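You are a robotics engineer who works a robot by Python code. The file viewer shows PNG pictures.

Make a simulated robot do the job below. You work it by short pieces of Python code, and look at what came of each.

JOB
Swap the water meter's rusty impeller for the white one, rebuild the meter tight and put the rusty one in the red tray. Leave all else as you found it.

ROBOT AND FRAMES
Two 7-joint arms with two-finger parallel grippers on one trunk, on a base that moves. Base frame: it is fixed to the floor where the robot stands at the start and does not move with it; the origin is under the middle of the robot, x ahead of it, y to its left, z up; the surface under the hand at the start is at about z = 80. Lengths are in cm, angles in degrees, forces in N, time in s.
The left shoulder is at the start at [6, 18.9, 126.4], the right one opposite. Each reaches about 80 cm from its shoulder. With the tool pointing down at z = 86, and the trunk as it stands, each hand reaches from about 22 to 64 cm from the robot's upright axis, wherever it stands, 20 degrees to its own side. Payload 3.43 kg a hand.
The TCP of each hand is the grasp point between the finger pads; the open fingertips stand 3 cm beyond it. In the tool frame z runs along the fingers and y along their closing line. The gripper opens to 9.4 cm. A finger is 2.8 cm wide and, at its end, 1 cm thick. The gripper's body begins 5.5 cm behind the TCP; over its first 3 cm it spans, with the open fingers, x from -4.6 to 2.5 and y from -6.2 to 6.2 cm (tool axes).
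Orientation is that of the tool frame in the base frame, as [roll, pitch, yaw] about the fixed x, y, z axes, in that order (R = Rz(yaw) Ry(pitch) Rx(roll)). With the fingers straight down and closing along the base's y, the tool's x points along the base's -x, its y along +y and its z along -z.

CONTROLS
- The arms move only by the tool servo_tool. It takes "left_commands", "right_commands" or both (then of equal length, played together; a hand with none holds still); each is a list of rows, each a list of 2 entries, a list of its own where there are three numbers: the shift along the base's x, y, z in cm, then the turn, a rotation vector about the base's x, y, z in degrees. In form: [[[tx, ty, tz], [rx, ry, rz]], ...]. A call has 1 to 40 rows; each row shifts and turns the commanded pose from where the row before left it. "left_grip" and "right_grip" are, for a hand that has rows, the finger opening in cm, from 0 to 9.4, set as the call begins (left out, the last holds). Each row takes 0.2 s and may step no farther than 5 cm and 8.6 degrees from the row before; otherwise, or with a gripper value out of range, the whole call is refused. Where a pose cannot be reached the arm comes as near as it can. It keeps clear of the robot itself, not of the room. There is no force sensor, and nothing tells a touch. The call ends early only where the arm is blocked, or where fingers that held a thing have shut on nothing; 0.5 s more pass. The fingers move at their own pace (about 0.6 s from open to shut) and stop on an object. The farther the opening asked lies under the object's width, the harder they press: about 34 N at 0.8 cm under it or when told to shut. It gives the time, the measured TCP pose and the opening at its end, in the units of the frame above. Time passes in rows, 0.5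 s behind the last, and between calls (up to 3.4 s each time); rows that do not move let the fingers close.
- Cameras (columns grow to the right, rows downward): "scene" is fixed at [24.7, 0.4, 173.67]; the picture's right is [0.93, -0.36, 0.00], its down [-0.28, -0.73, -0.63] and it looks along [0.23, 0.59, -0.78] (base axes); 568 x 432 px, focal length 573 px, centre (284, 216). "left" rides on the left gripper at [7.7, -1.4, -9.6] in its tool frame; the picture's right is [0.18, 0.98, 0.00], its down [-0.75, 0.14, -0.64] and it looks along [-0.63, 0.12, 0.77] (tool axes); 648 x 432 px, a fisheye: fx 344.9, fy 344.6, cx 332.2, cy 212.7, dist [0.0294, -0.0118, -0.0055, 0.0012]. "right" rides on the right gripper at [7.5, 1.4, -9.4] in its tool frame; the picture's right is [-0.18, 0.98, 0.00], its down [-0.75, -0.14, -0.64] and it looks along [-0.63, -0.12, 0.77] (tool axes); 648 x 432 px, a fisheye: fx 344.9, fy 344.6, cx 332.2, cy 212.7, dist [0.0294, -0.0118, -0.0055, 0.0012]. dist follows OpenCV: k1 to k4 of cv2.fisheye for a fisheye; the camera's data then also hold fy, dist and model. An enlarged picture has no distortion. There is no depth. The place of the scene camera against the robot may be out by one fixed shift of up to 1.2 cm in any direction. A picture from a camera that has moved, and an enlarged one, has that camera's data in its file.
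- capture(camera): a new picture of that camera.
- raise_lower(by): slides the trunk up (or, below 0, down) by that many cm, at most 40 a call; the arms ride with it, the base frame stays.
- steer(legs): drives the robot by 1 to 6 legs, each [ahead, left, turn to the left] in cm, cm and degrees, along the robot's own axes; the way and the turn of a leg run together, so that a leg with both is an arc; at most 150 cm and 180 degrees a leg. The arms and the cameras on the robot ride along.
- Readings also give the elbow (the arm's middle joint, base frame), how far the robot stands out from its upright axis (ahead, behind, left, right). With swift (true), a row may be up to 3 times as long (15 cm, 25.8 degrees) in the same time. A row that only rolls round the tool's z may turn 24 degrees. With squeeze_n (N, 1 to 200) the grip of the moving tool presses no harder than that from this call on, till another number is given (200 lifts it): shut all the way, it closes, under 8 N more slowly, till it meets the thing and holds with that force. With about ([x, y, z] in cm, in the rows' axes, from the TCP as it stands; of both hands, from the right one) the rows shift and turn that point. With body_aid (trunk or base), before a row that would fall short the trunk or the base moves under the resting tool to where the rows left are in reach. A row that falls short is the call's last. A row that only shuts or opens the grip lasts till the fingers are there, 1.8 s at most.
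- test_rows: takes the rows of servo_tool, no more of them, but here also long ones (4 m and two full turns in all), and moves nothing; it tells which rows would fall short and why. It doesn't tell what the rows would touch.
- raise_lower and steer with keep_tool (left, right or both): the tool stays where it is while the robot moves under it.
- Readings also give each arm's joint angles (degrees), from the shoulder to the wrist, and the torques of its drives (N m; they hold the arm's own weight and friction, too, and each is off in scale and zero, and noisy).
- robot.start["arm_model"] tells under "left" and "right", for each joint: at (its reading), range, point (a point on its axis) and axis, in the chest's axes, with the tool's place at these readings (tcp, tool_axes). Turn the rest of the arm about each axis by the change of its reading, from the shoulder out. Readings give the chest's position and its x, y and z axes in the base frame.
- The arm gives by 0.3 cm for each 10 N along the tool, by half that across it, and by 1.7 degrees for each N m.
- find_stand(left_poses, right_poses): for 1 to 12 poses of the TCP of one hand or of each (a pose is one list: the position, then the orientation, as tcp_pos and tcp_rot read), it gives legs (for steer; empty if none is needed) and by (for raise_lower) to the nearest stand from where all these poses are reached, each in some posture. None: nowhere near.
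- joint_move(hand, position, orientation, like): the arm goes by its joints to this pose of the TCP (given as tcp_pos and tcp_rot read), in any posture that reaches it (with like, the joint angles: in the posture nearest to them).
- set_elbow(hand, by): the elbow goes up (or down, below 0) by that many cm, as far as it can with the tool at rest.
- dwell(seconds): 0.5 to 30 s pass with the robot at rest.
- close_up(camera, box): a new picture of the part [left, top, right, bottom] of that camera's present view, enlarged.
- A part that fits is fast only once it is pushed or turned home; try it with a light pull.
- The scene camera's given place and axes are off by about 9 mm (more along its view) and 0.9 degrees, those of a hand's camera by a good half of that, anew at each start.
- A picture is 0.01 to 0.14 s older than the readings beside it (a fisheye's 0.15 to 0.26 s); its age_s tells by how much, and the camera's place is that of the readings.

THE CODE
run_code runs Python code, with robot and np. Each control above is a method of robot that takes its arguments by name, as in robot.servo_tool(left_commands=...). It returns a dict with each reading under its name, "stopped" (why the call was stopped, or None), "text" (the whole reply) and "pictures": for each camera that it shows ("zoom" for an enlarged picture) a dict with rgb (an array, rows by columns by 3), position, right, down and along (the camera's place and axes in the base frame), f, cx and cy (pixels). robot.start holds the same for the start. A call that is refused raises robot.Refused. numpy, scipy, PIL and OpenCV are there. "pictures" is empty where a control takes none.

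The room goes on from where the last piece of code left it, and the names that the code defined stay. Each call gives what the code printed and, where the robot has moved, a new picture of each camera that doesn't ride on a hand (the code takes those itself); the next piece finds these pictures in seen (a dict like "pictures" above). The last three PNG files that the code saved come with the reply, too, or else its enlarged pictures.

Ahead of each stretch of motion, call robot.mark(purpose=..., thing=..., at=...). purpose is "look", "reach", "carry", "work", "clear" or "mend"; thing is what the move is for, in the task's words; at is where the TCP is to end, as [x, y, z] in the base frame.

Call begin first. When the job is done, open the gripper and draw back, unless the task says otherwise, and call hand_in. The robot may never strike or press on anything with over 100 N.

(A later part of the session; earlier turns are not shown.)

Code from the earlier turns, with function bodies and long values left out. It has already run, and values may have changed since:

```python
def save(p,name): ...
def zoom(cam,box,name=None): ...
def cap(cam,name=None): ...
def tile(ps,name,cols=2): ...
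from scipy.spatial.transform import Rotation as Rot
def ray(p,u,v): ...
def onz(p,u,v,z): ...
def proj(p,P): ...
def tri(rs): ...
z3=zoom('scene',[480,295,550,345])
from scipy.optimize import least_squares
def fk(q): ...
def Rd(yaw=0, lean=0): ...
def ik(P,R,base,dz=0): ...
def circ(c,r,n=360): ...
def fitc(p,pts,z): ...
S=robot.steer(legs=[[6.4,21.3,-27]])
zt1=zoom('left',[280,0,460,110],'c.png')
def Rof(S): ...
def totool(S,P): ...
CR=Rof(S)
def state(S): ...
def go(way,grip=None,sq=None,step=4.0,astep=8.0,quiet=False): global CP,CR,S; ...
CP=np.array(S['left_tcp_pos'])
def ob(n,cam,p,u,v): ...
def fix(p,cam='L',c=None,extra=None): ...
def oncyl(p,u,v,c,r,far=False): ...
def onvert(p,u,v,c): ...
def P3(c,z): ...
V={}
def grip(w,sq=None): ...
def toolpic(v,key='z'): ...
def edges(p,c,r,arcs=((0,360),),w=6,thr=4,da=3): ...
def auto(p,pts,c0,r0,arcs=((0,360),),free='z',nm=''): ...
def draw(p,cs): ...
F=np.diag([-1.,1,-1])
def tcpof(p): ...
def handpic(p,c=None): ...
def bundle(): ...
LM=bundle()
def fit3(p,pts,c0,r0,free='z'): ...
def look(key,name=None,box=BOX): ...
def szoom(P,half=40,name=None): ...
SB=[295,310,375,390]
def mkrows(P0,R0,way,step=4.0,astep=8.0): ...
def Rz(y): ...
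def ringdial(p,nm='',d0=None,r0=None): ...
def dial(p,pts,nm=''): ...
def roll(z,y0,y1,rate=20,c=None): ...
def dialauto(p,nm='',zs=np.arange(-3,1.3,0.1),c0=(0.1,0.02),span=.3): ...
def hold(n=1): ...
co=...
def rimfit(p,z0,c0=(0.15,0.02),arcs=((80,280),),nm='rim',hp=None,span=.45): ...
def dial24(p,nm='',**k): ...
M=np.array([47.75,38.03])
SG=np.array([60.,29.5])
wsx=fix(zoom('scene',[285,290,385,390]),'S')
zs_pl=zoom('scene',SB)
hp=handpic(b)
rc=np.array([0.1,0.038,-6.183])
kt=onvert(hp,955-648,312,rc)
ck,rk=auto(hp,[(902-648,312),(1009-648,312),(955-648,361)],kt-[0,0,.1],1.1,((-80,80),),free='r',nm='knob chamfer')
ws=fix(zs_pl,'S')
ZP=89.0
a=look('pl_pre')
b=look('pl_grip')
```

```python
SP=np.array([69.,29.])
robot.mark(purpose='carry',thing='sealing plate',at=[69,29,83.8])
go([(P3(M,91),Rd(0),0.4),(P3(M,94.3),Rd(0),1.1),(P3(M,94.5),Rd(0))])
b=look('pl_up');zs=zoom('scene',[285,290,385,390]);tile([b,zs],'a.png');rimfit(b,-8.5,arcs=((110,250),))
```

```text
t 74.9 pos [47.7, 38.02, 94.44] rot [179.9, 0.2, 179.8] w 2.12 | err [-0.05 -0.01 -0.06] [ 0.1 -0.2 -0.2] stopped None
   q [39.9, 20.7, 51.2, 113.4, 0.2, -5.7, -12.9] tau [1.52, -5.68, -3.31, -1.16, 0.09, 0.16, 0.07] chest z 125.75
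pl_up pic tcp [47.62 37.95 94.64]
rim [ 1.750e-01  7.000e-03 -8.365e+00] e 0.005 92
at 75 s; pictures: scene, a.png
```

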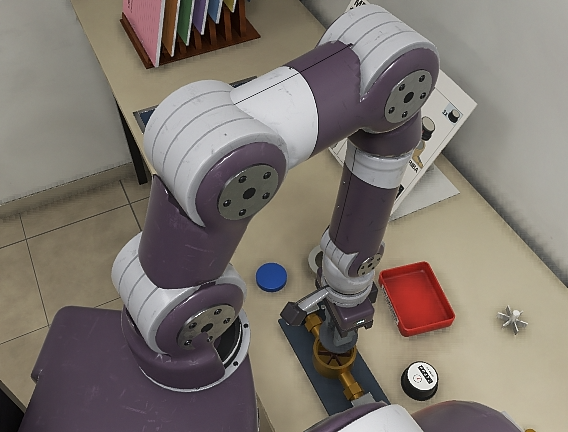

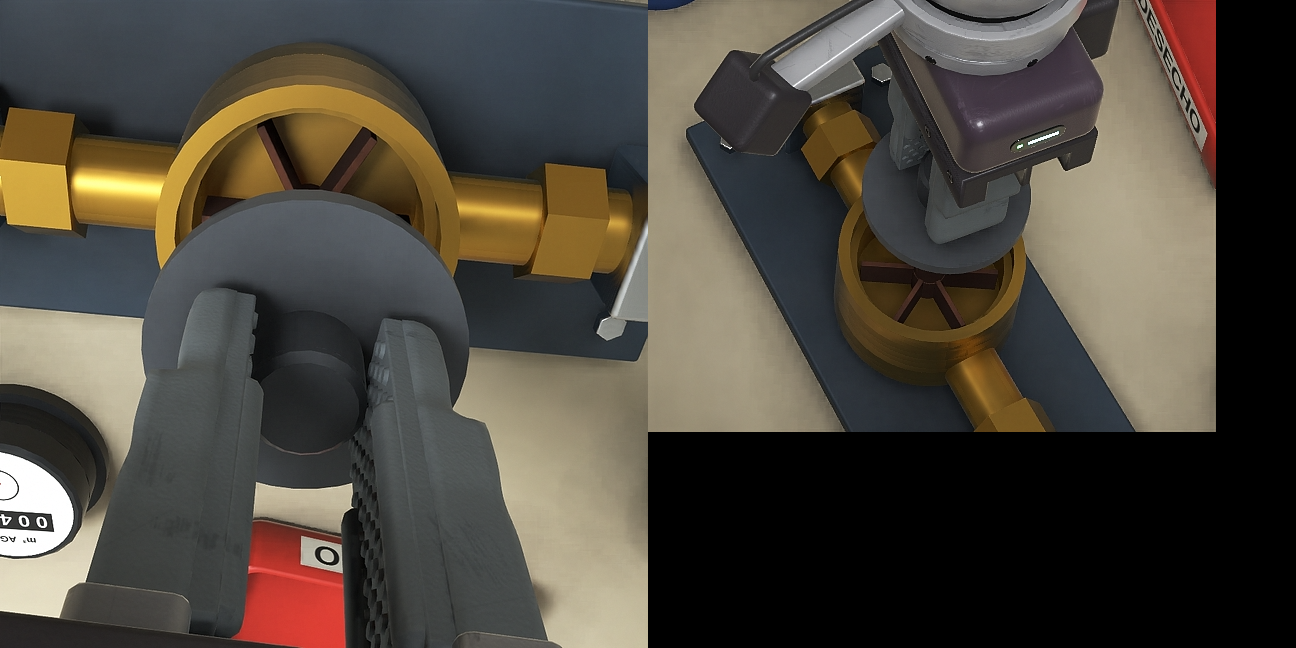

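```python
hp=handpic(b)
for r_ in(3.05,3.1):
    ct,_=auto(hp,[(142,335),(469,350),(305,488),(145,365),(462,392)],[0.2,0,-3.5],r_,((-15,12),(88,102),(262,278)),nm='plate top')
    print(oncyl(hp,305,189,ct,r_),oncyl(hp,305,198,ct,r_))
cbm,_=auto(hp,[(305,189),(200,228),(420,233)],[0.2,0,-3.8],3.08,((125,240),),nm='plate bottom')
print('tray',[onz(fix(V['reg_above']['z']),*q,80).round(2) for q in[(900-648,535),(1150-648,580)]])
SP=np.array([57.1,42.])
robot.mark(purpose='carry',thing='sealing plate',at=[57.1,42,83.8])
go([(P3((54,40.7),93.5),Rd(0),3.4),(P3((56.8,41.9),89.5),Rd(0),2.6),(P3(SP,85.5),Rd(0),2.1),(P3(SP,84.3),Rd(0),1.2),(P3(SP,83.85),Rd(0),0.2),(P3(SP,83.85),Rd(0))])
a=look('pl_down');zs_imp=zoom('scene',SB);tile([a,zs_imp,szoom(P3(SP,82))],'a.png')
```

```text
plate top c [ 0.142 -0.007 -3.088] r 3.05 e 0.003 n 18
[-2.85655249 -0.56309025 -3.5748927 ] [-2.85732526 -0.5589053  -3.15154021]
plate top c [ 0.267  0.014 -3.305] r 3.1 e 0.003 n 18
[-2.78057025 -0.55142189 -3.79765619] [-2.78135602 -0.54716969 -3.36749017]
plate bottom c [ 0.222  0.011 -3.734] r 3.08 e 0.004 n 36
tray [array([61.5 , 38.41, 80.  ]), array([62.11, 48.81, 80.  ])]
t 77.4 pos [57.15, 41.84, 83.94] rot [179.9, 0.2, 179.9] w 2.12 | err [ 0.05 -0.16  0.09] [ 0.1 -0.2 -0.1] stopped None
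   q [43.1, 53.2, 39.8, 85.1, -0.3, 1.5, -15.5] tau [1.11, -8.44, -3.36, -1.12, 0.25, 0.26, 0.05] chest z 126.15
pl_down pic tcp [57.2  41.95 83.97]
at 77 s; pictures: scene, a.png
```

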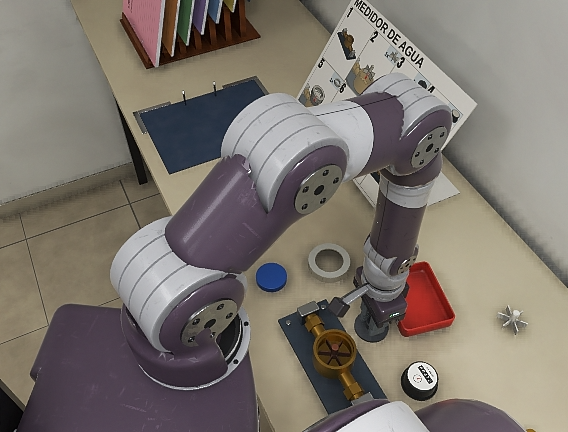

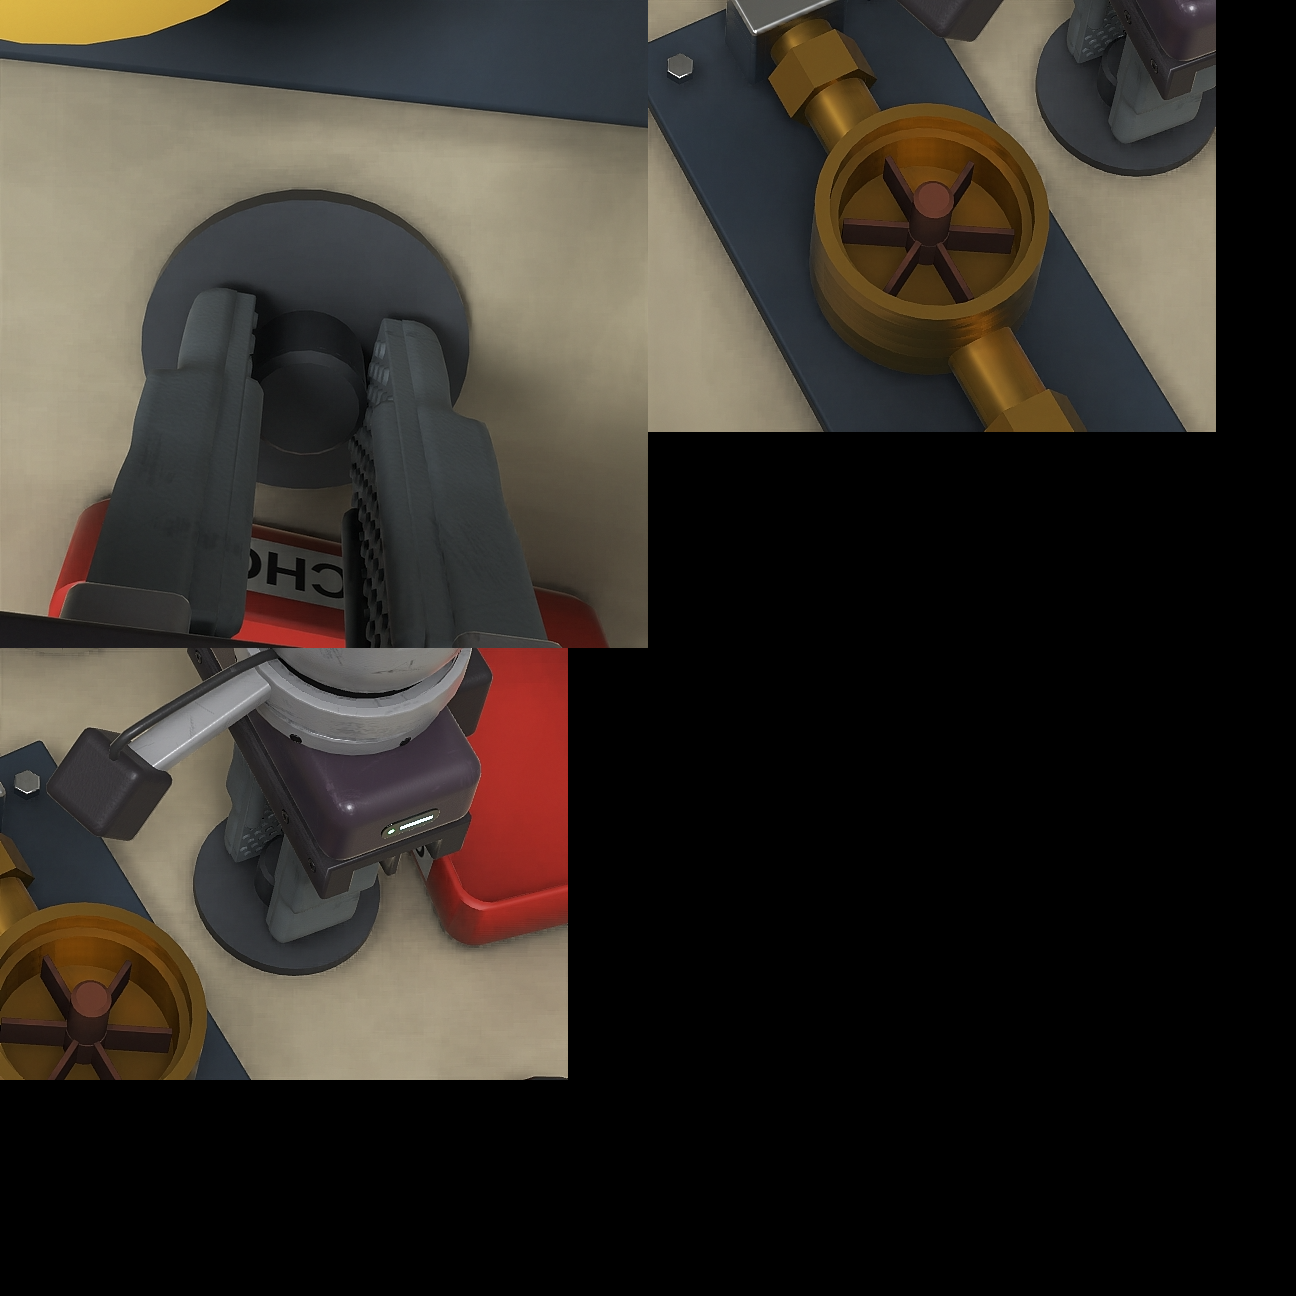

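```python
ws=fix(zs_imp,'S')
st=onvert(ws,934-648,199,co);print('shaft top',st,np.linalg.norm(onz(ws,914-648,201,st[2])-onz(ws,954-648,201,st[2])))
print('blade top',onvert(ws,929-648,226,co),[oncyl(ws,u-648,v,co,2.66,far=True).round(2) for u,v in[(887,158),(971,163)]])
print('ledge',oncyl(ws,932-648,128,co,3.15,far=True));print('bore r',np.linalg.norm(onz(ws,932-648,137,85.15)[:2]-co[:2]))
print('floor',oncyl(ws,930-648,167,co,2.85,far=True))
W=np.mean([LM['i%d'%i] for i in range(6)],0);print('white',W,LM['it'],[np.linalg.norm(LM['i%d'%i]-W).round(2) for i in range(6)])
print('white by scene',np.mean([onz(fix(z3,'S'),u-648,v,81.45) for u,v in[(835,262),(798,158),(956,307),(878,99),(1036,246),(996,143)]],0))
for l in(0,3,5,7,10):
    Pw=P3(W,82.1)+Rd(0,l)[:,2]*-3
    print(l,Pw.round(1),ik(Pw,Rd(0,l),(11.25,19.1,-27.4),-.3),ik(Pw+[0,0,5],Rd(0,l),(11.25,19.1,-27.4),-.3),robot.test_rows(left_commands=mkrows(CP,CR,[(P3(SP,90),Rd(0)),(Pw+[0,0,5],Rd(0,l)),(Pw,Rd(0,l),1)]))['text'])
```

```text
shaft top [47.8935242  38.00303243 86.57122267] 1.2265767720582528
blade top [47.87209547 38.01651728 84.71886894] [array([47.61, 40.66, 84.62]), array([50.03, 39.57, 84.58])]
ledge [49.21819754 40.86406369 85.16597467]
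bore r 2.8433853035316283
floor [49.16683238 40.55517939 83.10887258]
white [81.75287776 33.83564235 81.47756489] [81.69905096 33.81618881 83.52635959] [np.float64(2.64), np.float64(2.63), np.float64(2.64), np.float64(2.64), np.float64(2.63), np.float64(2.65)]
white by scene [81.76297684 33.84256288 81.45      ]
0 [81.8 33.8 85.1] (array([ 28., 103., -12.,  34.,   0.,  53.,  -1.]), 1.22) (array([ 28.,  94., -12.,  44.,   0.,  53.,  -1.]), 0.67) left hand would fall short: row 12, 14 (row 12: joint 6 at its end (1 is at the shoulder); short by 1.0 cm and 0.0 degrees; the last pose is in reach with the trunk moved by -5.0 cm; with body_aid the robot looks for a place from which the rows are in reach)
3 [81.6 33.8 85.1] (array([ 28., 105., -12.,  31.,   0.,  53.,  -1.]), 0.08) (array([28., 87., -0., 40.,  0., 50., -1.]), 0.0) every row is in reach
5 [81.5 33.8 85.1] (array([28., 97., -3., 34.,  0., 47., -1.]), 0.0) (array([28., 84.,  2., 44.,  0., 45., -1.]), 0.0) every row is in reach
7 [81.4 33.8 85.1] (array([28., 93.,  0., 39.,  0., 41., -1.]), 0.0) (array([28., 81.,  4., 48.,  0., 40., -1.]), 0.0) every row is in reach
10 [81.2 33.8 85.1] (array([28., 88.,  4., 45.,  0., 33., -1.]), 0.0) (array([28., 77.,  7., 52.,  0., 33., -1.]), 0.0) every row is in reach
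at 77 s; pictures: scene
```

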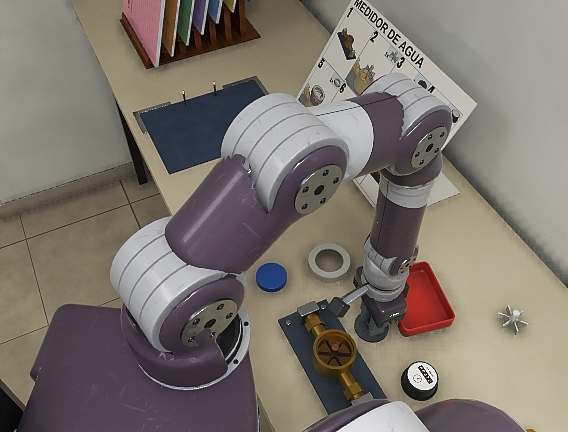

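```python
LEAN=6
def levelpic(p,lean=LEAN):
    q=handpic(p);R=Rd(0,lean)@F
    for k in('position','right','down','along'): q[k]=R@q[k]
    return q
robot.mark(purpose='clear',thing='sealing plate',at=[57.1,42,87])
grip(3.6);a=look('pl_rel')
auto(handpic(a),[(305,189),(200,228),(420,233)],[0.2,0,-3.8],3.08,((125,240),),nm='plate bottom')
MI=M+[-0.31,0];ZI=88.3;RL=Rd(0,LEAN)
robot.mark(purpose='reach',thing='rusty impeller',at=[47.44,38.03,88.3])
go([(P3(SP,87),Rd(0),3.2),(P3((56,41.5),90.7),Rd(0,2)),(P3((51.5,39.7),92.6),Rd(0,5),2.7),(P3((48.2,38.4),92),RL,2),(P3(MI,91.3),RL,0.6),(P3(MI,90.9),RL,0.2),(P3(MI,90.9),RL)])
b=look('imp_above');lp=levelpic(b);rc=rimfit(b,-5.1,c0=(0.45,0.02),arcs=((110,250),(-30,30)),hp=lp);tile([a,b],'a.png')
```

```text
t 78.0 pos [57.06, 42.05, 83.87] rot [180.0, 0.1, 179.8] w 3.62 | err [-0.04  0.05  0.02] [-0.  -0.1 -0.2] stopped None
   q [43.1, 53.4, 39.8, 84.9, 0.1, 1.5, -15.9] tau [0.88, -9.14, -3.53, -1.33, 0.27, 0.07, -0.04] chest z 126.14
pl_rel pic tcp [57.   41.96 83.81]
plate bottom c [ 0.239  0.03  -3.551] r 3.08 e 0.003 n 34
t 80.9 pos [47.41, 38.03, 90.91] rot [180.0, 6.1, 179.9] w 3.62 | err [-0.03  0.    0.01] [-0.  -0.1 -0.1] stopped None
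   q [41.4, 41.9, 37.3, 121.8, -3.1, -26.9, -11.2] tau [1.37, -7.23, -2.0, 0.62, 0.15, 0.01, 0.04] chest z 126.48
imp_above pic tcp [47.4  38.05 90.99]
rim [ 0.437  0.044 -5.037] e 0.004 125
at 81 s; pictures: scene, a.png
```

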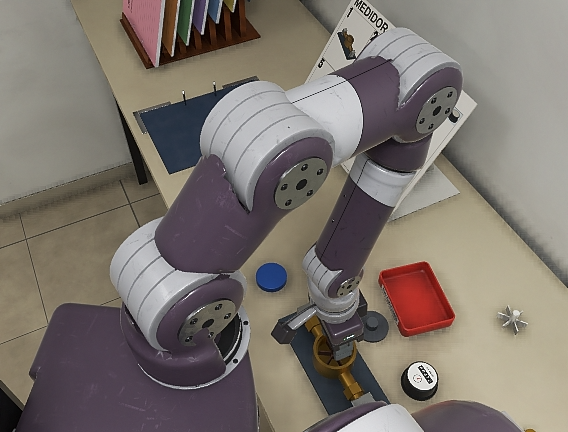

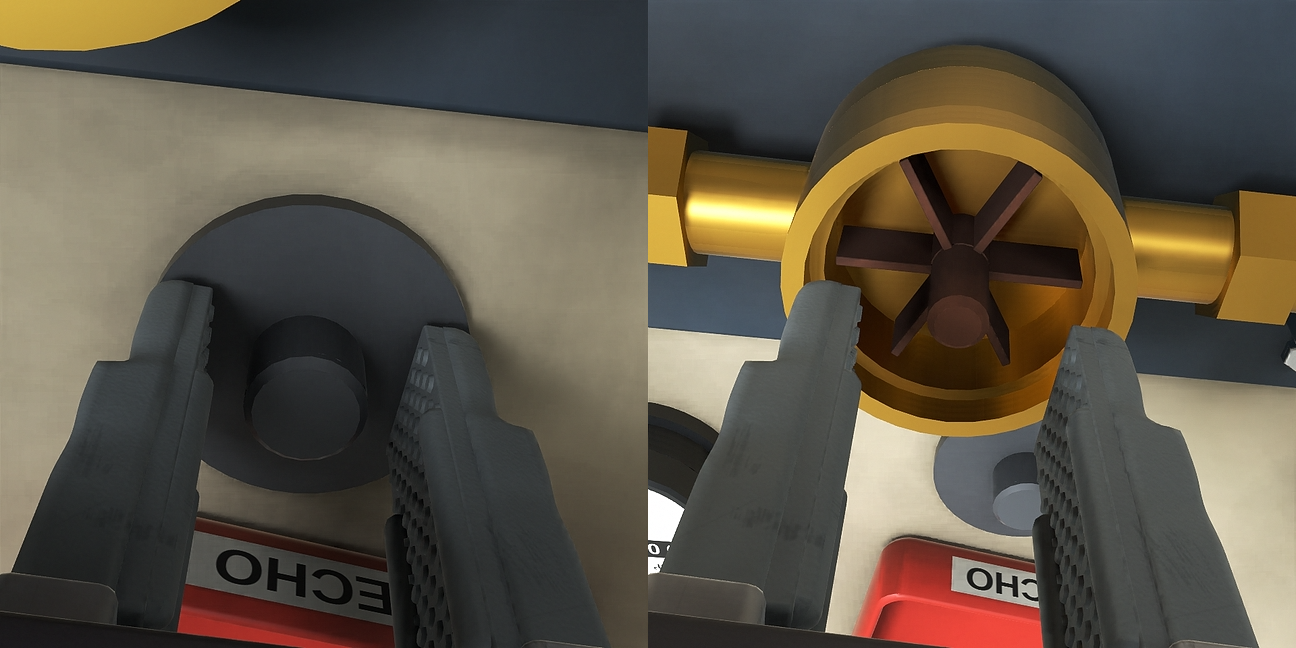

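```python
print('shaft top',onvert(lp,957-648,323,rc))
go([(P3(MI,88.6),RL,0.5),(P3(MI,ZI),RL,0.3),(P3(MI,ZI),RL)],grip=2.3)
a=look('imp_pre');rimfit(a,-2.45,c0=(0.45,0.02),arcs=((120,240),),hp=levelpic(a))
grip(0,sq=20)
b=look('imp_grip');rimfit(b,-2.45,c0=(0.45,0.02),arcs=((110,250),),hp=levelpic(b))
TR=np.array([67.1,43.8])
robot.mark(purpose='carry',thing='rusty impeller',at=[66.8,43.8,85.6])
go([(P3(MI,90.3),RL,0.4),(P3(MI,93.3),RL,1.0),(P3(MI,93.5),RL)])
c=look('imp_up');rimfit(c,-7.6,c0=(0.45,0.02),arcs=((100,260),),hp=levelpic(c))
tile([a,b,c,zoom('scene',[285,290,385,390])],'a.png')
```

```text
shaft top [ 0.43918944  0.03075259 -4.34119202]
t 82.6 pos [47.35, 38.08, 88.18] rot [180.0, 6.0, 179.9] w 2.3 | err [-0.09  0.05 -0.12] [ 0.   0.  -0.1] stopped None
   q [41.3, 47.1, 38.7, 117.0, -3.0, -28.7, -11.3] tau [0.69, -7.28, -2.31, 0.59, 0.25, -0.04, 0.03] chest z 126.48
imp_pre pic tcp [47.45 37.98 88.37]
rim [ 0.478  0.091 -2.356] e 0.003 74
t 83.3 pos [47.35, 38.09, 88.18] rot [179.5, 5.9, 179.9] w 1.1 | err [-0.09  0.06 -0.12] [ 0.5   0.1  -0.05] stopped None
   q [40.9, 47.1, 38.8, 117.0, -2.0, -28.8, -11.8] tau [0.78, -7.36, -2.14, 1.08, 0.25, -0.02, -0.01] chest z 126.48
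imp_grip pic tcp [47.3  37.96 88.3 ]
rim [ 0.492  0.077 -2.27 ] e 0.004 81
t 85.4 pos [47.34, 38.0, 93.41] rot [179.6, 5.9, 179.9] w 1.1 | err [-0.1  -0.03 -0.09] [ 0.4   0.1  -0.06] stopped None
   q [41.0, 36.3, 36.1, 125.8, -2.4, -24.1, -11.5] tau [0.92, -6.41, -2.58, 0.37, 0.17, 0.06, 0.1] chest z 126.48
imp_up pic tcp [47.26 38.04 93.64]
rim [ 0.555 -0.054 -7.462] e 0.004 103
at 85 s; pictures: scene, a.png
```

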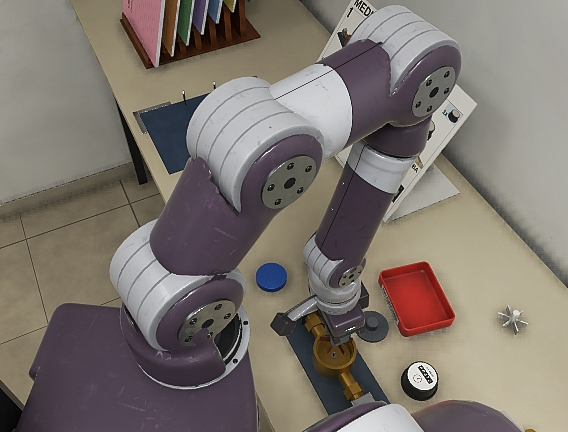

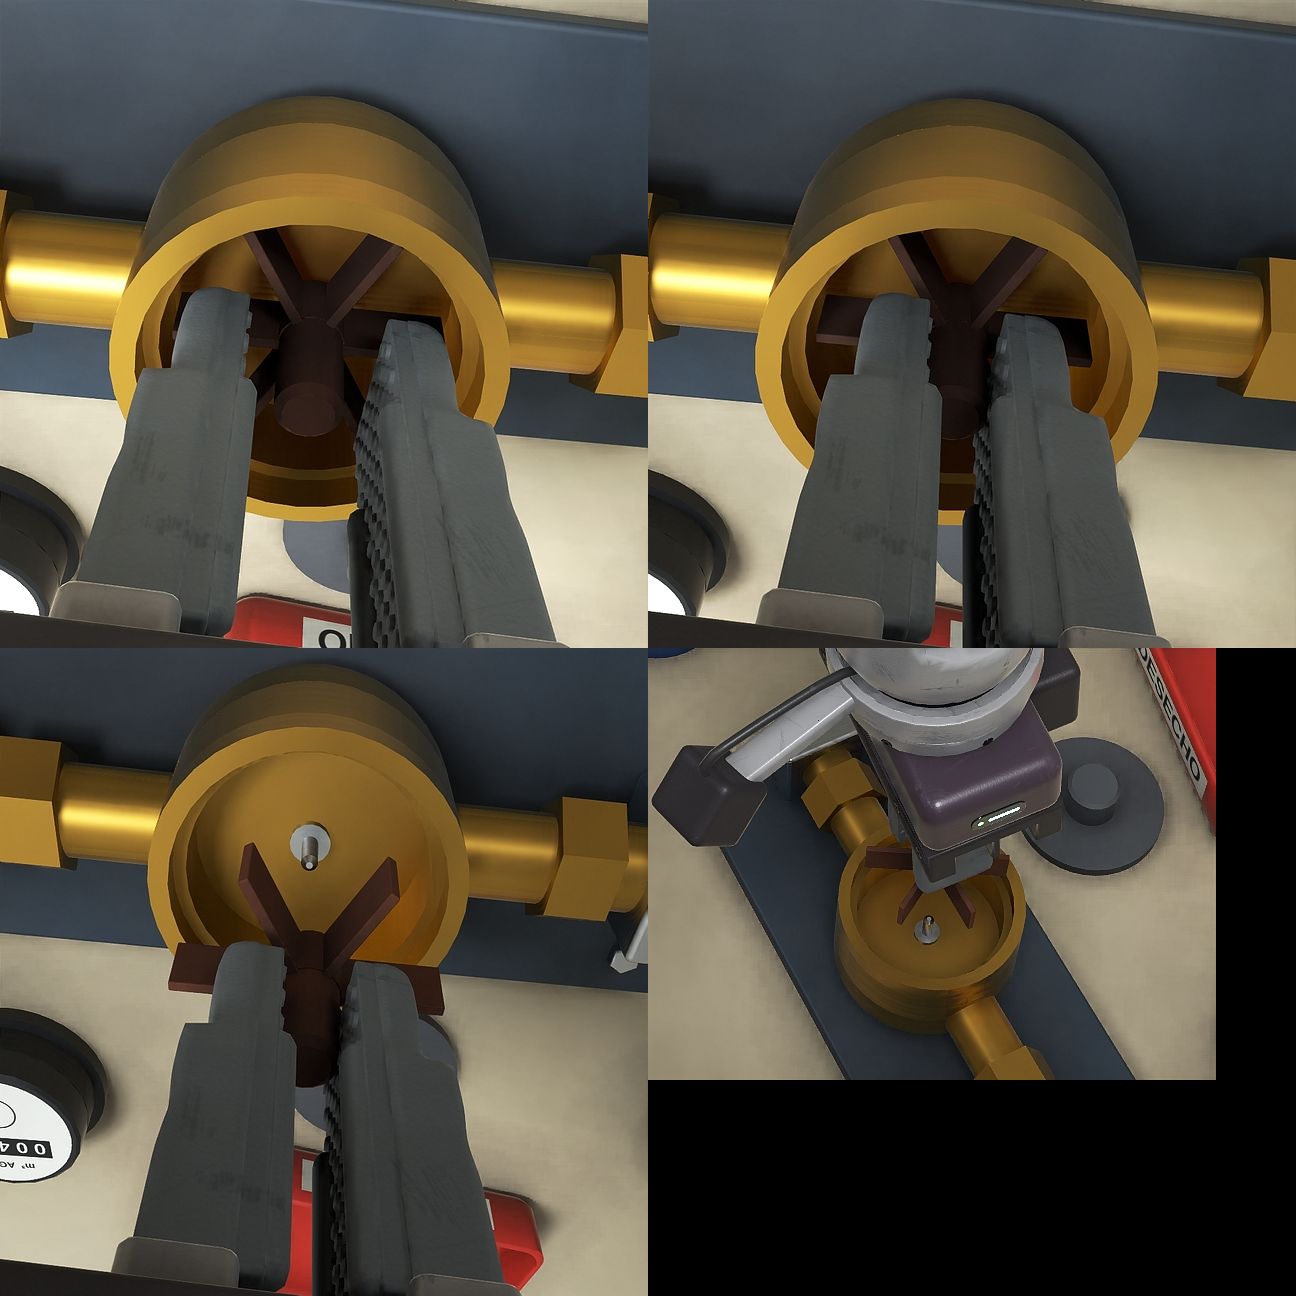

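```python
IB=[265,85,395,205]
zr_hand=zoom('left',IB);zpin=zoom('left',[300,70,356,126]);tile([zr_hand,zpin],'b.png')
print('tray',np.mean([onz(fix(zt1),*q,82.6) for q in [(42,145),(572,30),(552,455),(118,535)]],0))
TI=TR-[0.3,0]
go([(P3((60,41.8),93),RL,3.5),(P3((65.5,43.4),90.8),RL,3.1),(P3(TI,88),RL,1.7),(P3(TI,85.9),RL,1.1),(P3(TI,85.4),RL,0.25),(P3(TI,85.4),RL)])
a=look('imp_tray');zs_empty=zoom('scene',SB);tile([a,szoom(P3(TR,82)),zs_empty],'a.png')
```

```text
tray [67.27293001 43.83317221 82.6       ]
t 90.0 pos [66.37, 43.69, 88.13] rot [180.0, 6.2, 180.0] w 1.1 | err [-0.43 -0.11  2.73] [ 0.  -0.2 -0. ] stopped None
   q [42.8, 72.9, -8.2, 103.3, -164.8, -6.2, 149.5] tau [1.05, -10.44, -4.47, -2.82, 0.26, 0.23, 0.06] chest z 126.34
imp_tray pic tcp [66.33 43.63 88.56]
at 90 s; pictures: scene, b.png, a.png
```

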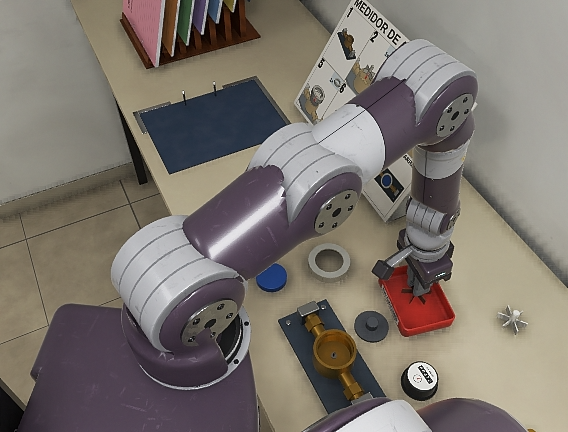

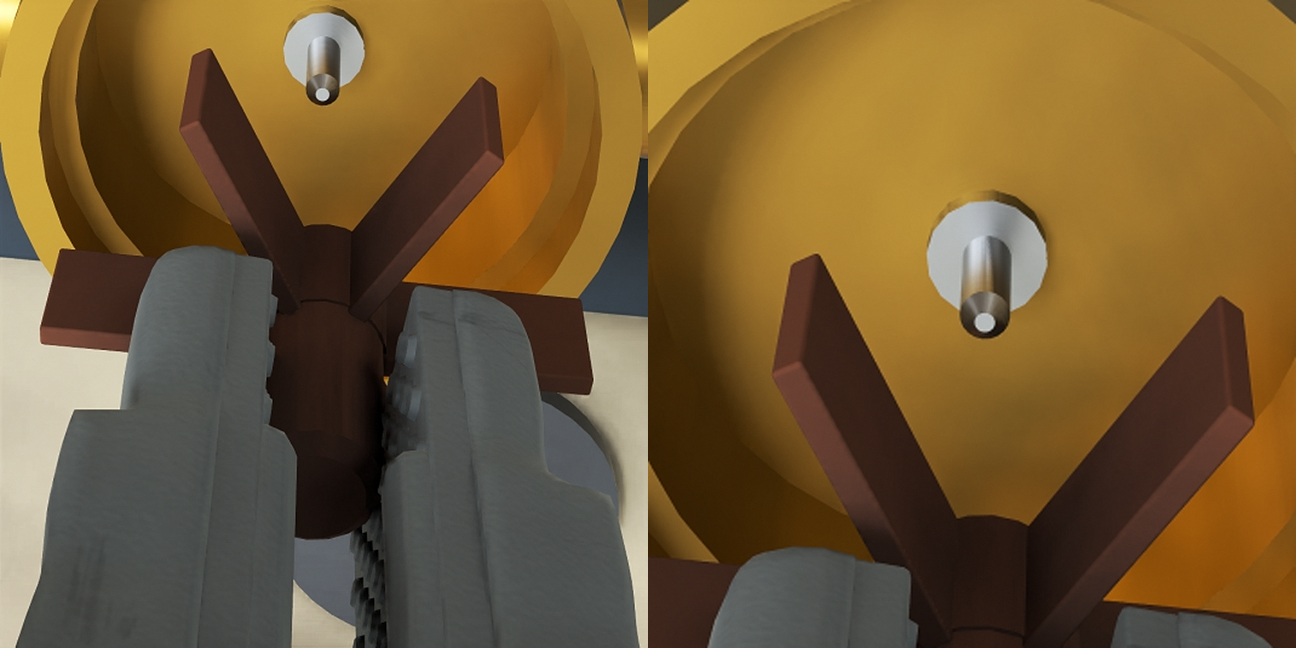

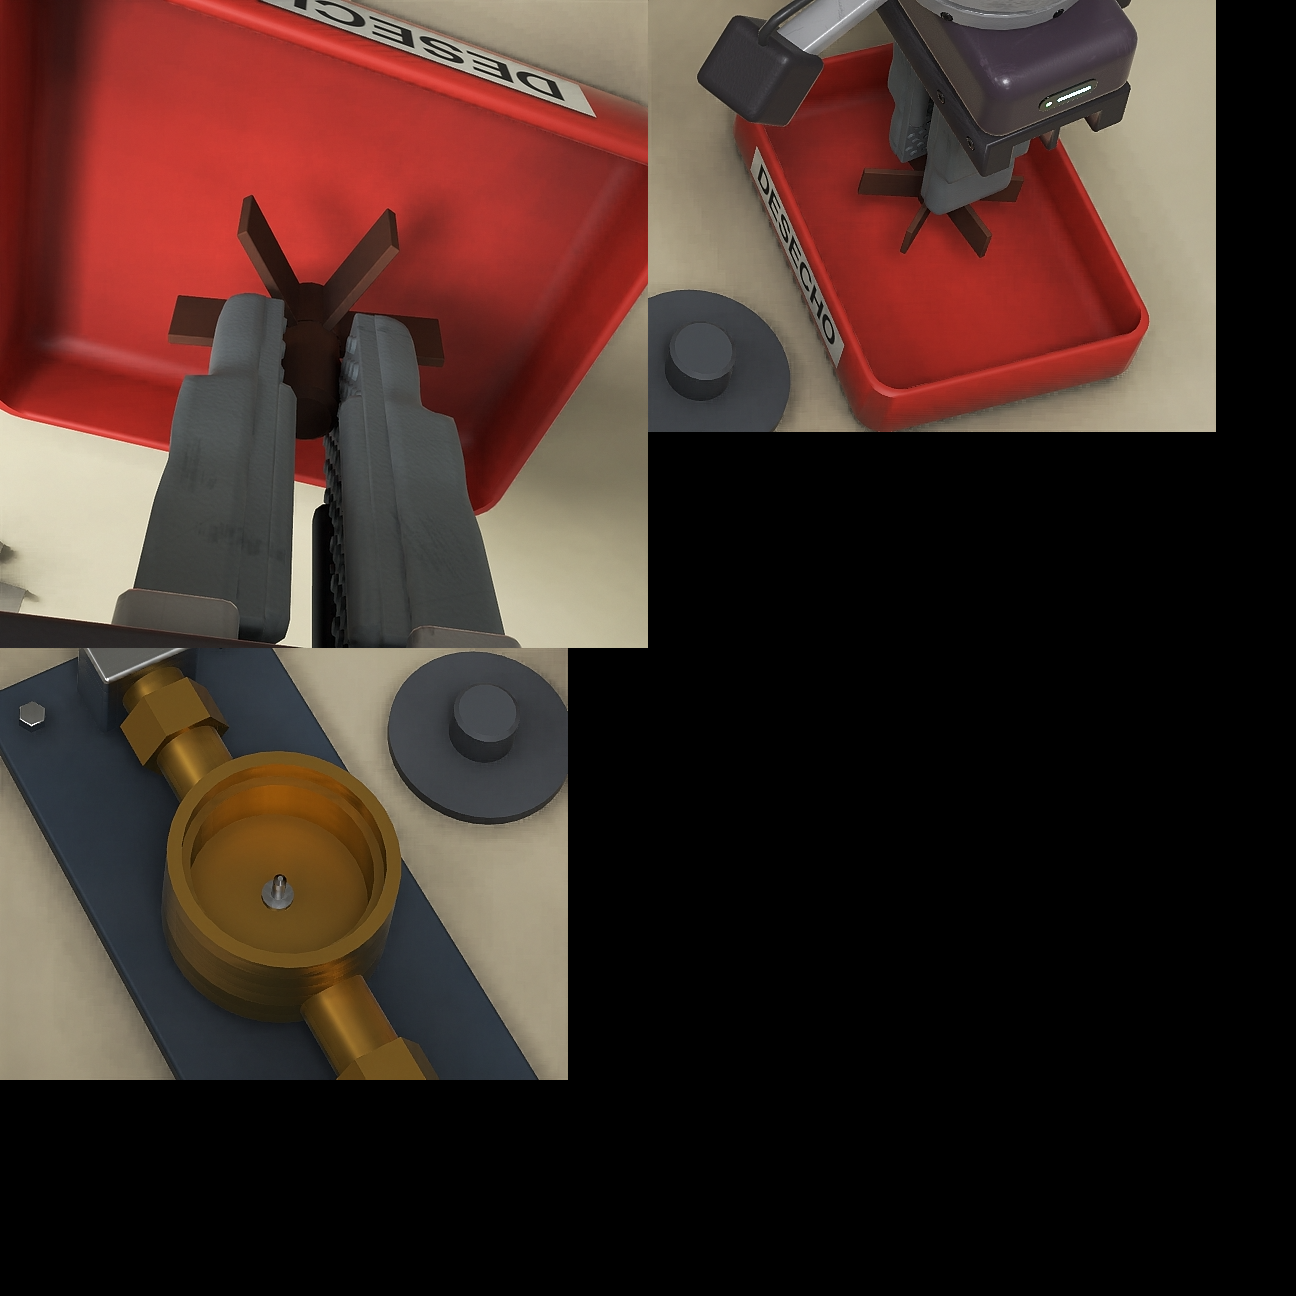

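```python
print(S['text'])
print(robot.test_rows(left_commands=[[[0.15,0.03,-1.1],[0,0,0]]]*2+[[[0,0,-.25],[0,0,0]]]*2)['text'])
print(robot.test_rows(left_commands=[[[0,0,-1.1],[0,0,-5]]]*2+[[[0,0,-.25],[0,0,0]]]*2)['text'])
print(robot.test_rows(left_commands=[[[0,0,-1.1],[0,0,-5]]]*2+[[[0,0,-.25],[0,0,0]]]*2+[[[0,0,2.5],[0,0,0]]]*2)['text'])
```

```text
time_s: 90.0
left_tcp_pos: [66.37, 43.69, 88.13]
left_tcp_rot: [180.0, 6.2, 180.0]
left_width: 1.1
left_joint angles: [42.8, 72.9, -8.2, 103.3, -164.8, -6.2, 149.5]
left_joint torques: [1.05, -10.44, -4.47, -2.82, 0.26, 0.23, 0.06]
left_elbow: [55.11, 41.07, 134.34]
left hand out of reach, approached as far as the arm can: row 8 (row 8: joint 5 at its end (1 is at the shoulder); short by 0.6 cm and 0.0 degrees)
right_tcp_pos: [44.49, 7.64, 105.95]
right_tcp_rot: [-179.9, -0.1, 152.6]
right_width: 9.39
right_joint angles: [-40.0, 24.8, 24.1, 101.7, 0.0, 29.4, 40.0]
right_joint torques: [-0.91, -11.18, -9.61, -3.16, -0.05, 0.06, 0.11]
right_elbow: [28.0, 3.79, 148.53]
left joints allow a turn about the tool's z of: [320.0, -20.0]
trunk travel left (down, up): [-83.5, 15.5]
robot x, y, heading: [11.3, 19.24, -27.6]
stands out: [41.7, 24.4, 52.4, 27.9]
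chest position: [11.55, 19.04, 126.34]
chest axes: [[0.8881, -0.4597, -0.0014], [0.4597, 0.8881, -0.0016], [0.002, 0.0008, 1.0]]
every row is in reach
every row is in reach
every row is in reach
at 90 s; pictures: scene
```

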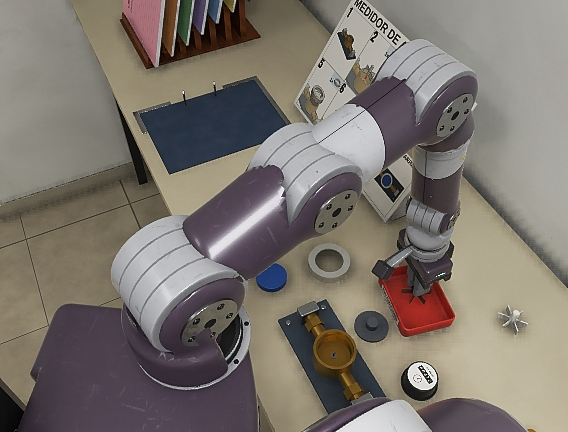

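```python
CP=np.array([66.4,43.7,88.05]);CR=RL;T2=CP[:2].copy();RT=Rd(-10,LEAN)
go([(P3(T2,85.9),RT,1.1),(P3(T2,85.45),RT,0.25),(P3(T2,85.45),RT)])
print([l for l in S['text'].split('\n') if 'reach' in l])
a=look('imp_tray');tile([a,szoom(P3(TR,82))],'a.png')
```

```text
t 91.1 pos [66.26, 43.74, 85.81] rot [-179.8, 6.2, 170.0] w 1.1 | err [-0.14  0.04  0.36] [-0.23 -0.16 -0.02] stopped None
   q [43.4, 76.1, -5.7, 98.5, -151.4, -6.2, 125.7] tau [0.79, -11.21, -4.6, -3.0, 0.24, 0.21, -0.03] chest z 126.33
[]
imp_tray pic tcp [66.33 43.73 85.81]
at 91 s; pictures: scene, a.png
```

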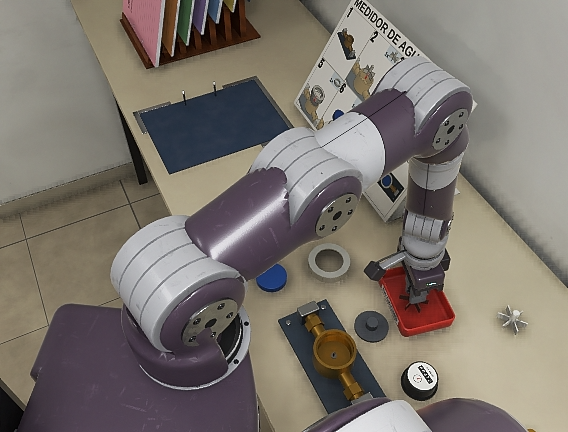

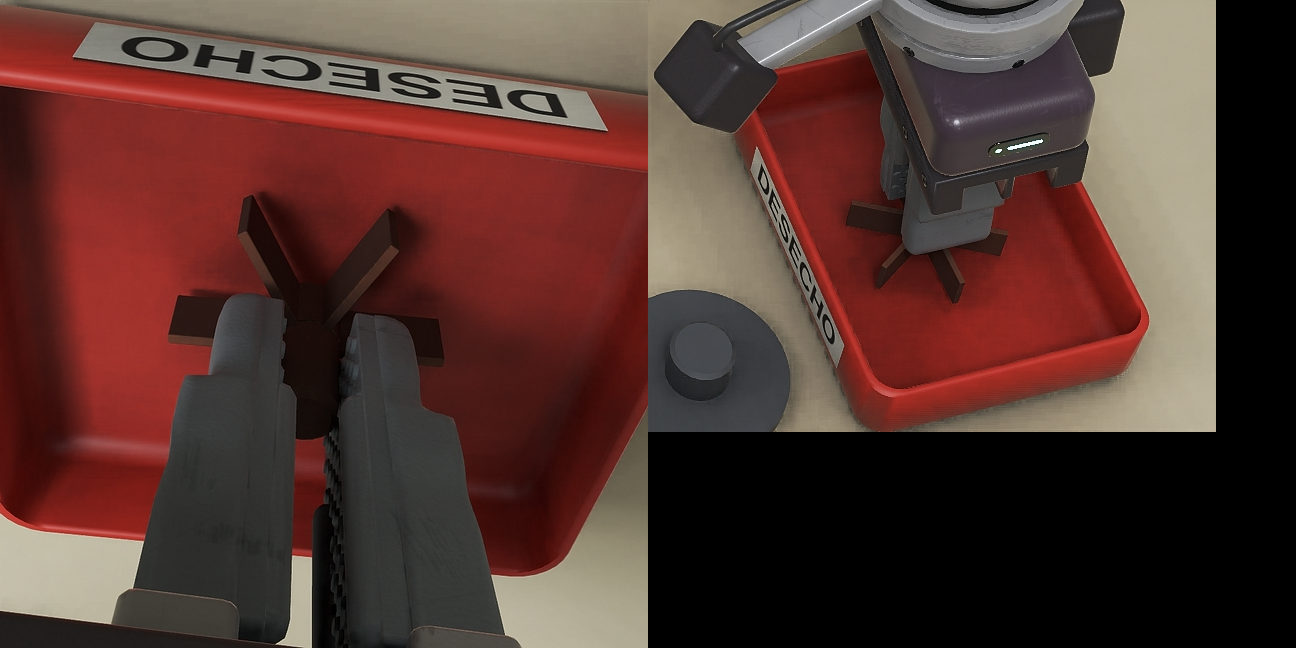

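```python
robot.mark(purpose='clear',thing='rusty impeller',at=[66.4,43.7,90.5])
grip(3.0);a=look('imp_rel')
go([(P3(T2,90.5),RT,2.6)])
WI=W[:2]-[0.31,0];ZW=85.25
robot.mark(purpose='reach',thing='white impeller',at=[WI[0],WI[1],ZW])
rot=Rot.from_matrix(RL).as_euler('xyz',degrees=True);print(rot)
S=robot.joint_move(hand='left',position=[float(WI[0]),float(WI[1]),90.5],orientation=rot.tolist(),like=[28,82,3,46,0,43,-1])
CP=P3(WI,90.5);CR=RL;state(S)
b=look('w_above');tile([a,b],'a.png')
```

```text
t 91.7 pos [66.31, 43.74, 85.82] rot [-179.8, 6.2, 170.0] w 2.99 | err [-0.09  0.04  0.37] [-0.23 -0.16 -0.02] stopped None
   q [43.4, 76.1, -6.0, 98.6, -152.4, -6.3, 126.7] tau [1.39, -10.63, -4.27, -3.32, 0.21, 0.13, -0.02] chest z 126.34
imp_rel pic tcp [66.37 43.73 86.  ]
t 92.6 pos [66.32, 43.72, 90.76] rot [-179.8, 6.2, 170.0] w 2.99 | err [-0.08  0.02  0.26] [-0.23 -0.16 -0.02] stopped None
   q [43.5, 68.5, -7.3, 105.0, -160.0, -8.7, 134.2] tau [1.03, -10.15, -4.56, -3.4, 0.18, 0.08, 0.07] chest z 126.33
[180.   6. 180.]
t 95.8 pos [81.52, 33.87, 90.52] rot [180.0, 5.8, -179.8] w 2.99 | err [0.08 0.03 0.02] [-0.   0.2  0.2] stopped None
   q [28.2, 88.9, -14.5, 60.0, 0.1, 39.7, -0.8] tau [0.98, -12.58, -6.32, -6.69, 0.26, 0.06, 0.11] chest z 126.27
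w_above pic tcp [81.41 33.82 90.47]
at 96 s; pictures: scene, a.png
```

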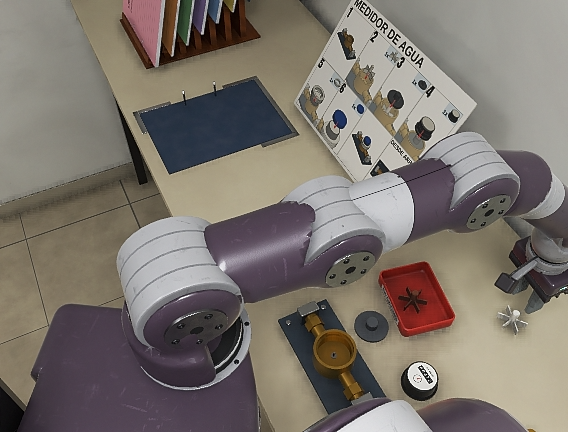

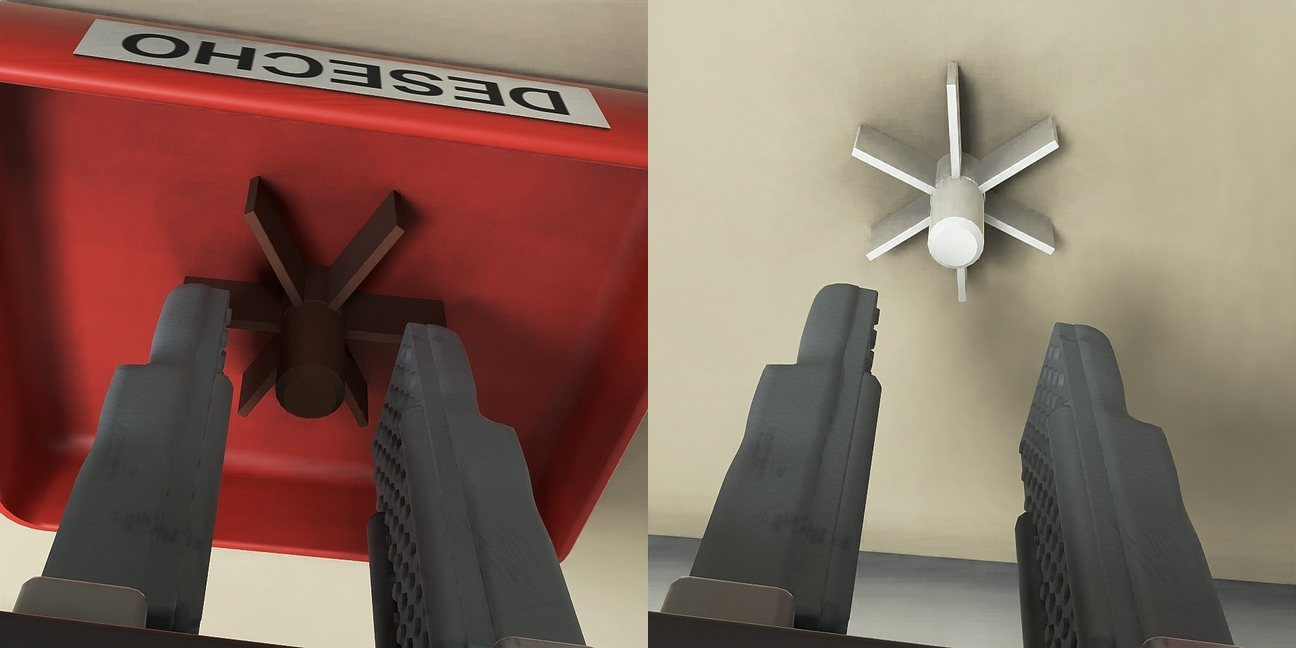

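```python
def impfit(lp,tops,bots=(),c0=(0.45,0,-3.6),a0=180,tilt=False,top=None,nm='',rb=2.64,h=1.45):
    # tops/bots: (k,u,v), blade k at angle a0+60k
    def f(x):
        R=Rot.from_rotvec([x[4],x[5],0],degrees=True).as_matrix();r=[]
        for L,dz in((tops,0),(bots,-h)):
            for k,u,v in L:
                an=np.radians(x[3]+60*k);r+=list(proj(lp,x[:3]+R@[rb*np.cos(an),rb*np.sin(an),dz])[0]-(u,v))
        if top is not None: r+=list(proj(lp,x[:3]+R@[0,0,2.0])[0]-top)
        return np.r_[r,x[4:6]*(0.3 if tilt else 100)]
    s=least_squares(f,np.r_[c0,a0,0,0]);print(nm,s.x.round(3),'rms',np.sqrt(np.mean(s.fun**2)).round(2));return s.x
lp=levelpic(b)
xw=impfit(lp,[(0,952-648,85),(1,854-648,151),(2,868-648,258),(3,962-648,301),(4,1052-648,252),(5,1056-648,144)],[(0,954-648,62),(1,862-648,126),(5,1051-648,117)],c0=(.45,0,-9),top=(955-648,245),nm='white')
xr=impfit(levelpic(zr_hand),[(0,189,125),(5,497,158),(1,41,334),(4,592,385)],[(0,202,51),(5,487,82)],a0=220,nm='rusty in hand')
xr=impfit(levelpic(zr_hand),[(0,189,125),(5,497,158),(1,41,334),(4,592,385)],[(0,202,51),(5,487,82)],a0=220,tilt=True,nm='rusty in hand')
impfit(levelpic(V['imp_above']['z']),[(0,904-648,160),(1,837-648,260),(2,894-648,353),(3,1006-648,363),(4,1082-648,284),(5,1038-648,174)],a0=220,c0=(.45,0,-6.3),top=(957-648,323),nm='rusty seated (rim .437 .044 -5.037)')
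```

```text
white [ 2.71000e-01 -1.15000e-01 -9.06400e+00  1.93302e+02 -0.00000e+00
 -0.00000e+00] rms 0.68
rusty in hand [ 5.08000e-01  3.30000e-02 -3.50500e+00  2.15103e+02 -0.00000e+00
 -1.00000e-03] rms 1.44
rusty in hand [ 5.0700e-01  3.3000e-02 -3.4970e+00  2.1502e+02 -1.0900e-01 -6.3800e-01] rms 1.33
rusty seated (rim .437 .044 -5.037) [ 4.37000e-01  4.40000e-02 -6.30200e+00  2.15128e+02  0.00000e+00
 -0.00000e+00] rms 0.53
at 96 s; pictures: none, as the robot has not moved
```

```python
WI=WI+[-0.16,-0.11];ZW=85.0
go([(P3(WI,86.6),RL,1.4),(P3(WI,85.3),RL,0.7),(P3(WI,ZW),RL,0.3),(P3(WI,ZW),RL)],grip=2.4)
a=look('w_pre');zw=zoom('left',IB,'a.png')
```

```text
t 97.3 pos [81.16, 33.75, 84.91] rot [-179.9, 5.7, -179.8] w 2.41 | err [-0.12  0.02 -0.09] [-0.1   0.3   0.19] stopped None
   q [28.1, 98.5, -13.6, 49.0, 0.2, 40.3, -0.7] tau [0.77, -13.64, -5.7, -6.09, 0.2, -0.07, 0.07] chest z 126.27
w_pre pic tcp [81.28 33.68 85.05]
at 97 s; pictures: scene, a.png
```

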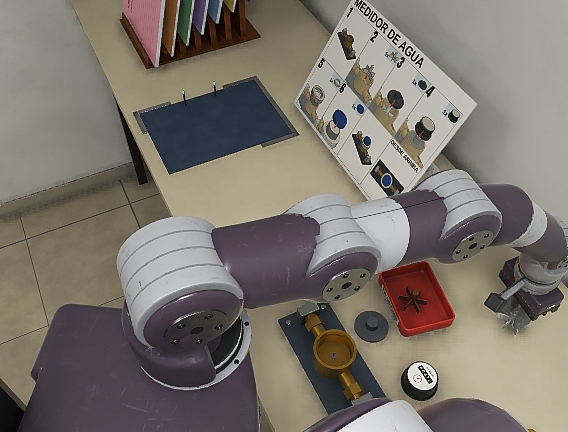

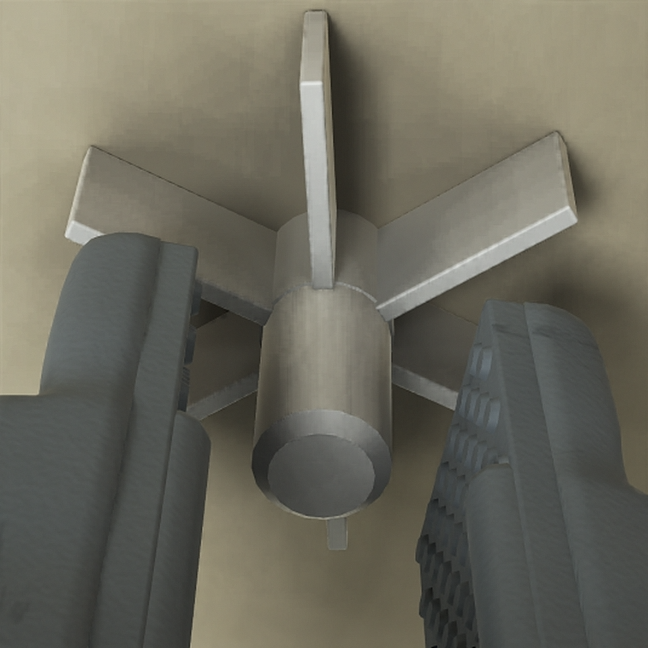

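```python
xw=impfit(levelpic(zw),[(0,312,83),(1,68,228),(3,337,549),(5,574,214)],[(0,316,12),(1,90,147)][:1],top=(320,476),a0=193,nm='white pre')
assert abs(xw[1]-0.03)<0.15
grip(0,sq=20)
zw1=zoom('left',IB)
YW=12.0;RW=Rd(YW,LEAN);MW=M-0.34*np.array([np.cos(np.radians(YW)),np.sin(np.radians(YW))])
robot.mark(purpose='carry',thing='white impeller',at=[MW[0],MW[1],88.2])
SH=np.array([11.3,19.1])+(Rz(-27.37)@np.array([5.83,18.7,0]))[:2]
def azi(P): return np.degrees(np.arctan2(P[1]-SH[1],P[0]-SH[0]))
print(SH,azi(WI),azi(MW))
way=[(P3(WI,86.5),RL,0.8)]
for s,z in[(0.03,89.3),(0.11,91.8),(0.21,93.2),(0.32,93.8),(0.43,94),(0.54,94),(0.65,94),(0.76,94),(0.86,94),(0.93,93.9),(0.975,93.6),(0.995,93.2)]:
    P=WI+s*(MW-WI);way.append((P3(P,z),Rd(azi(P),LEAN),4.9))
way+=[(P3(MW,92.2),RW,0.5),(P3(MW,92.0),RW,0.2),(P3(MW,92.0),RW)]
t=robot.test_rows(left_commands=mkrows(CP,CR,way))['text'];print(t)
if 'every' in t:
    go(way);b=look('w_over');zw2=zoom('left',IB);tile([zw1,zw2,b],'a.png');rimfit(b,-6.1,c0=(0.45,0.02),arcs=((100,260),),hp=levelpic(b))
```

```text
white pre [ 4.29000e-01  8.20000e-02 -3.69500e+00  1.93215e+02  0.00000e+00
 -1.00000e-03] rms 1.12
t 98.3 pos [81.2, 33.75, 84.86] rot [-179.8, 5.8, -179.8] w 1.11 | err [-0.08  0.02 -0.14] [-0.2   0.2   0.18] stopped None
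   q [28.2, 98.7, -13.6, 48.8, 0.4, 40.3, -0.9] tau [0.86, -12.99, -6.23, -5.62, 0.17, -0.07, 0.07] chest z 126.27
[25.07440971 33.02639713] 0.7127348343011066 12.450090226505152
every row is in reach
t 102.2 pos [47.38, 38.07, 91.91] rot [-179.9, 5.8, -167.7] w 1.11 | err [-0.04  0.11 -0.09] [-0.14  0.17  0.29] stopped None
   q [40.1, 46.8, 24.1, 132.0, -0.2, -28.9, -0.2] tau [1.34, -7.72, -2.09, 1.53, 0.17, -0.04, 0.11] chest z 126.02
w_over pic tcp [47.27 37.78 92.13]
rim [ 0.557  0.03  -6.271] e 0.004 90
at 102 s; pictures: scene, a.png
```

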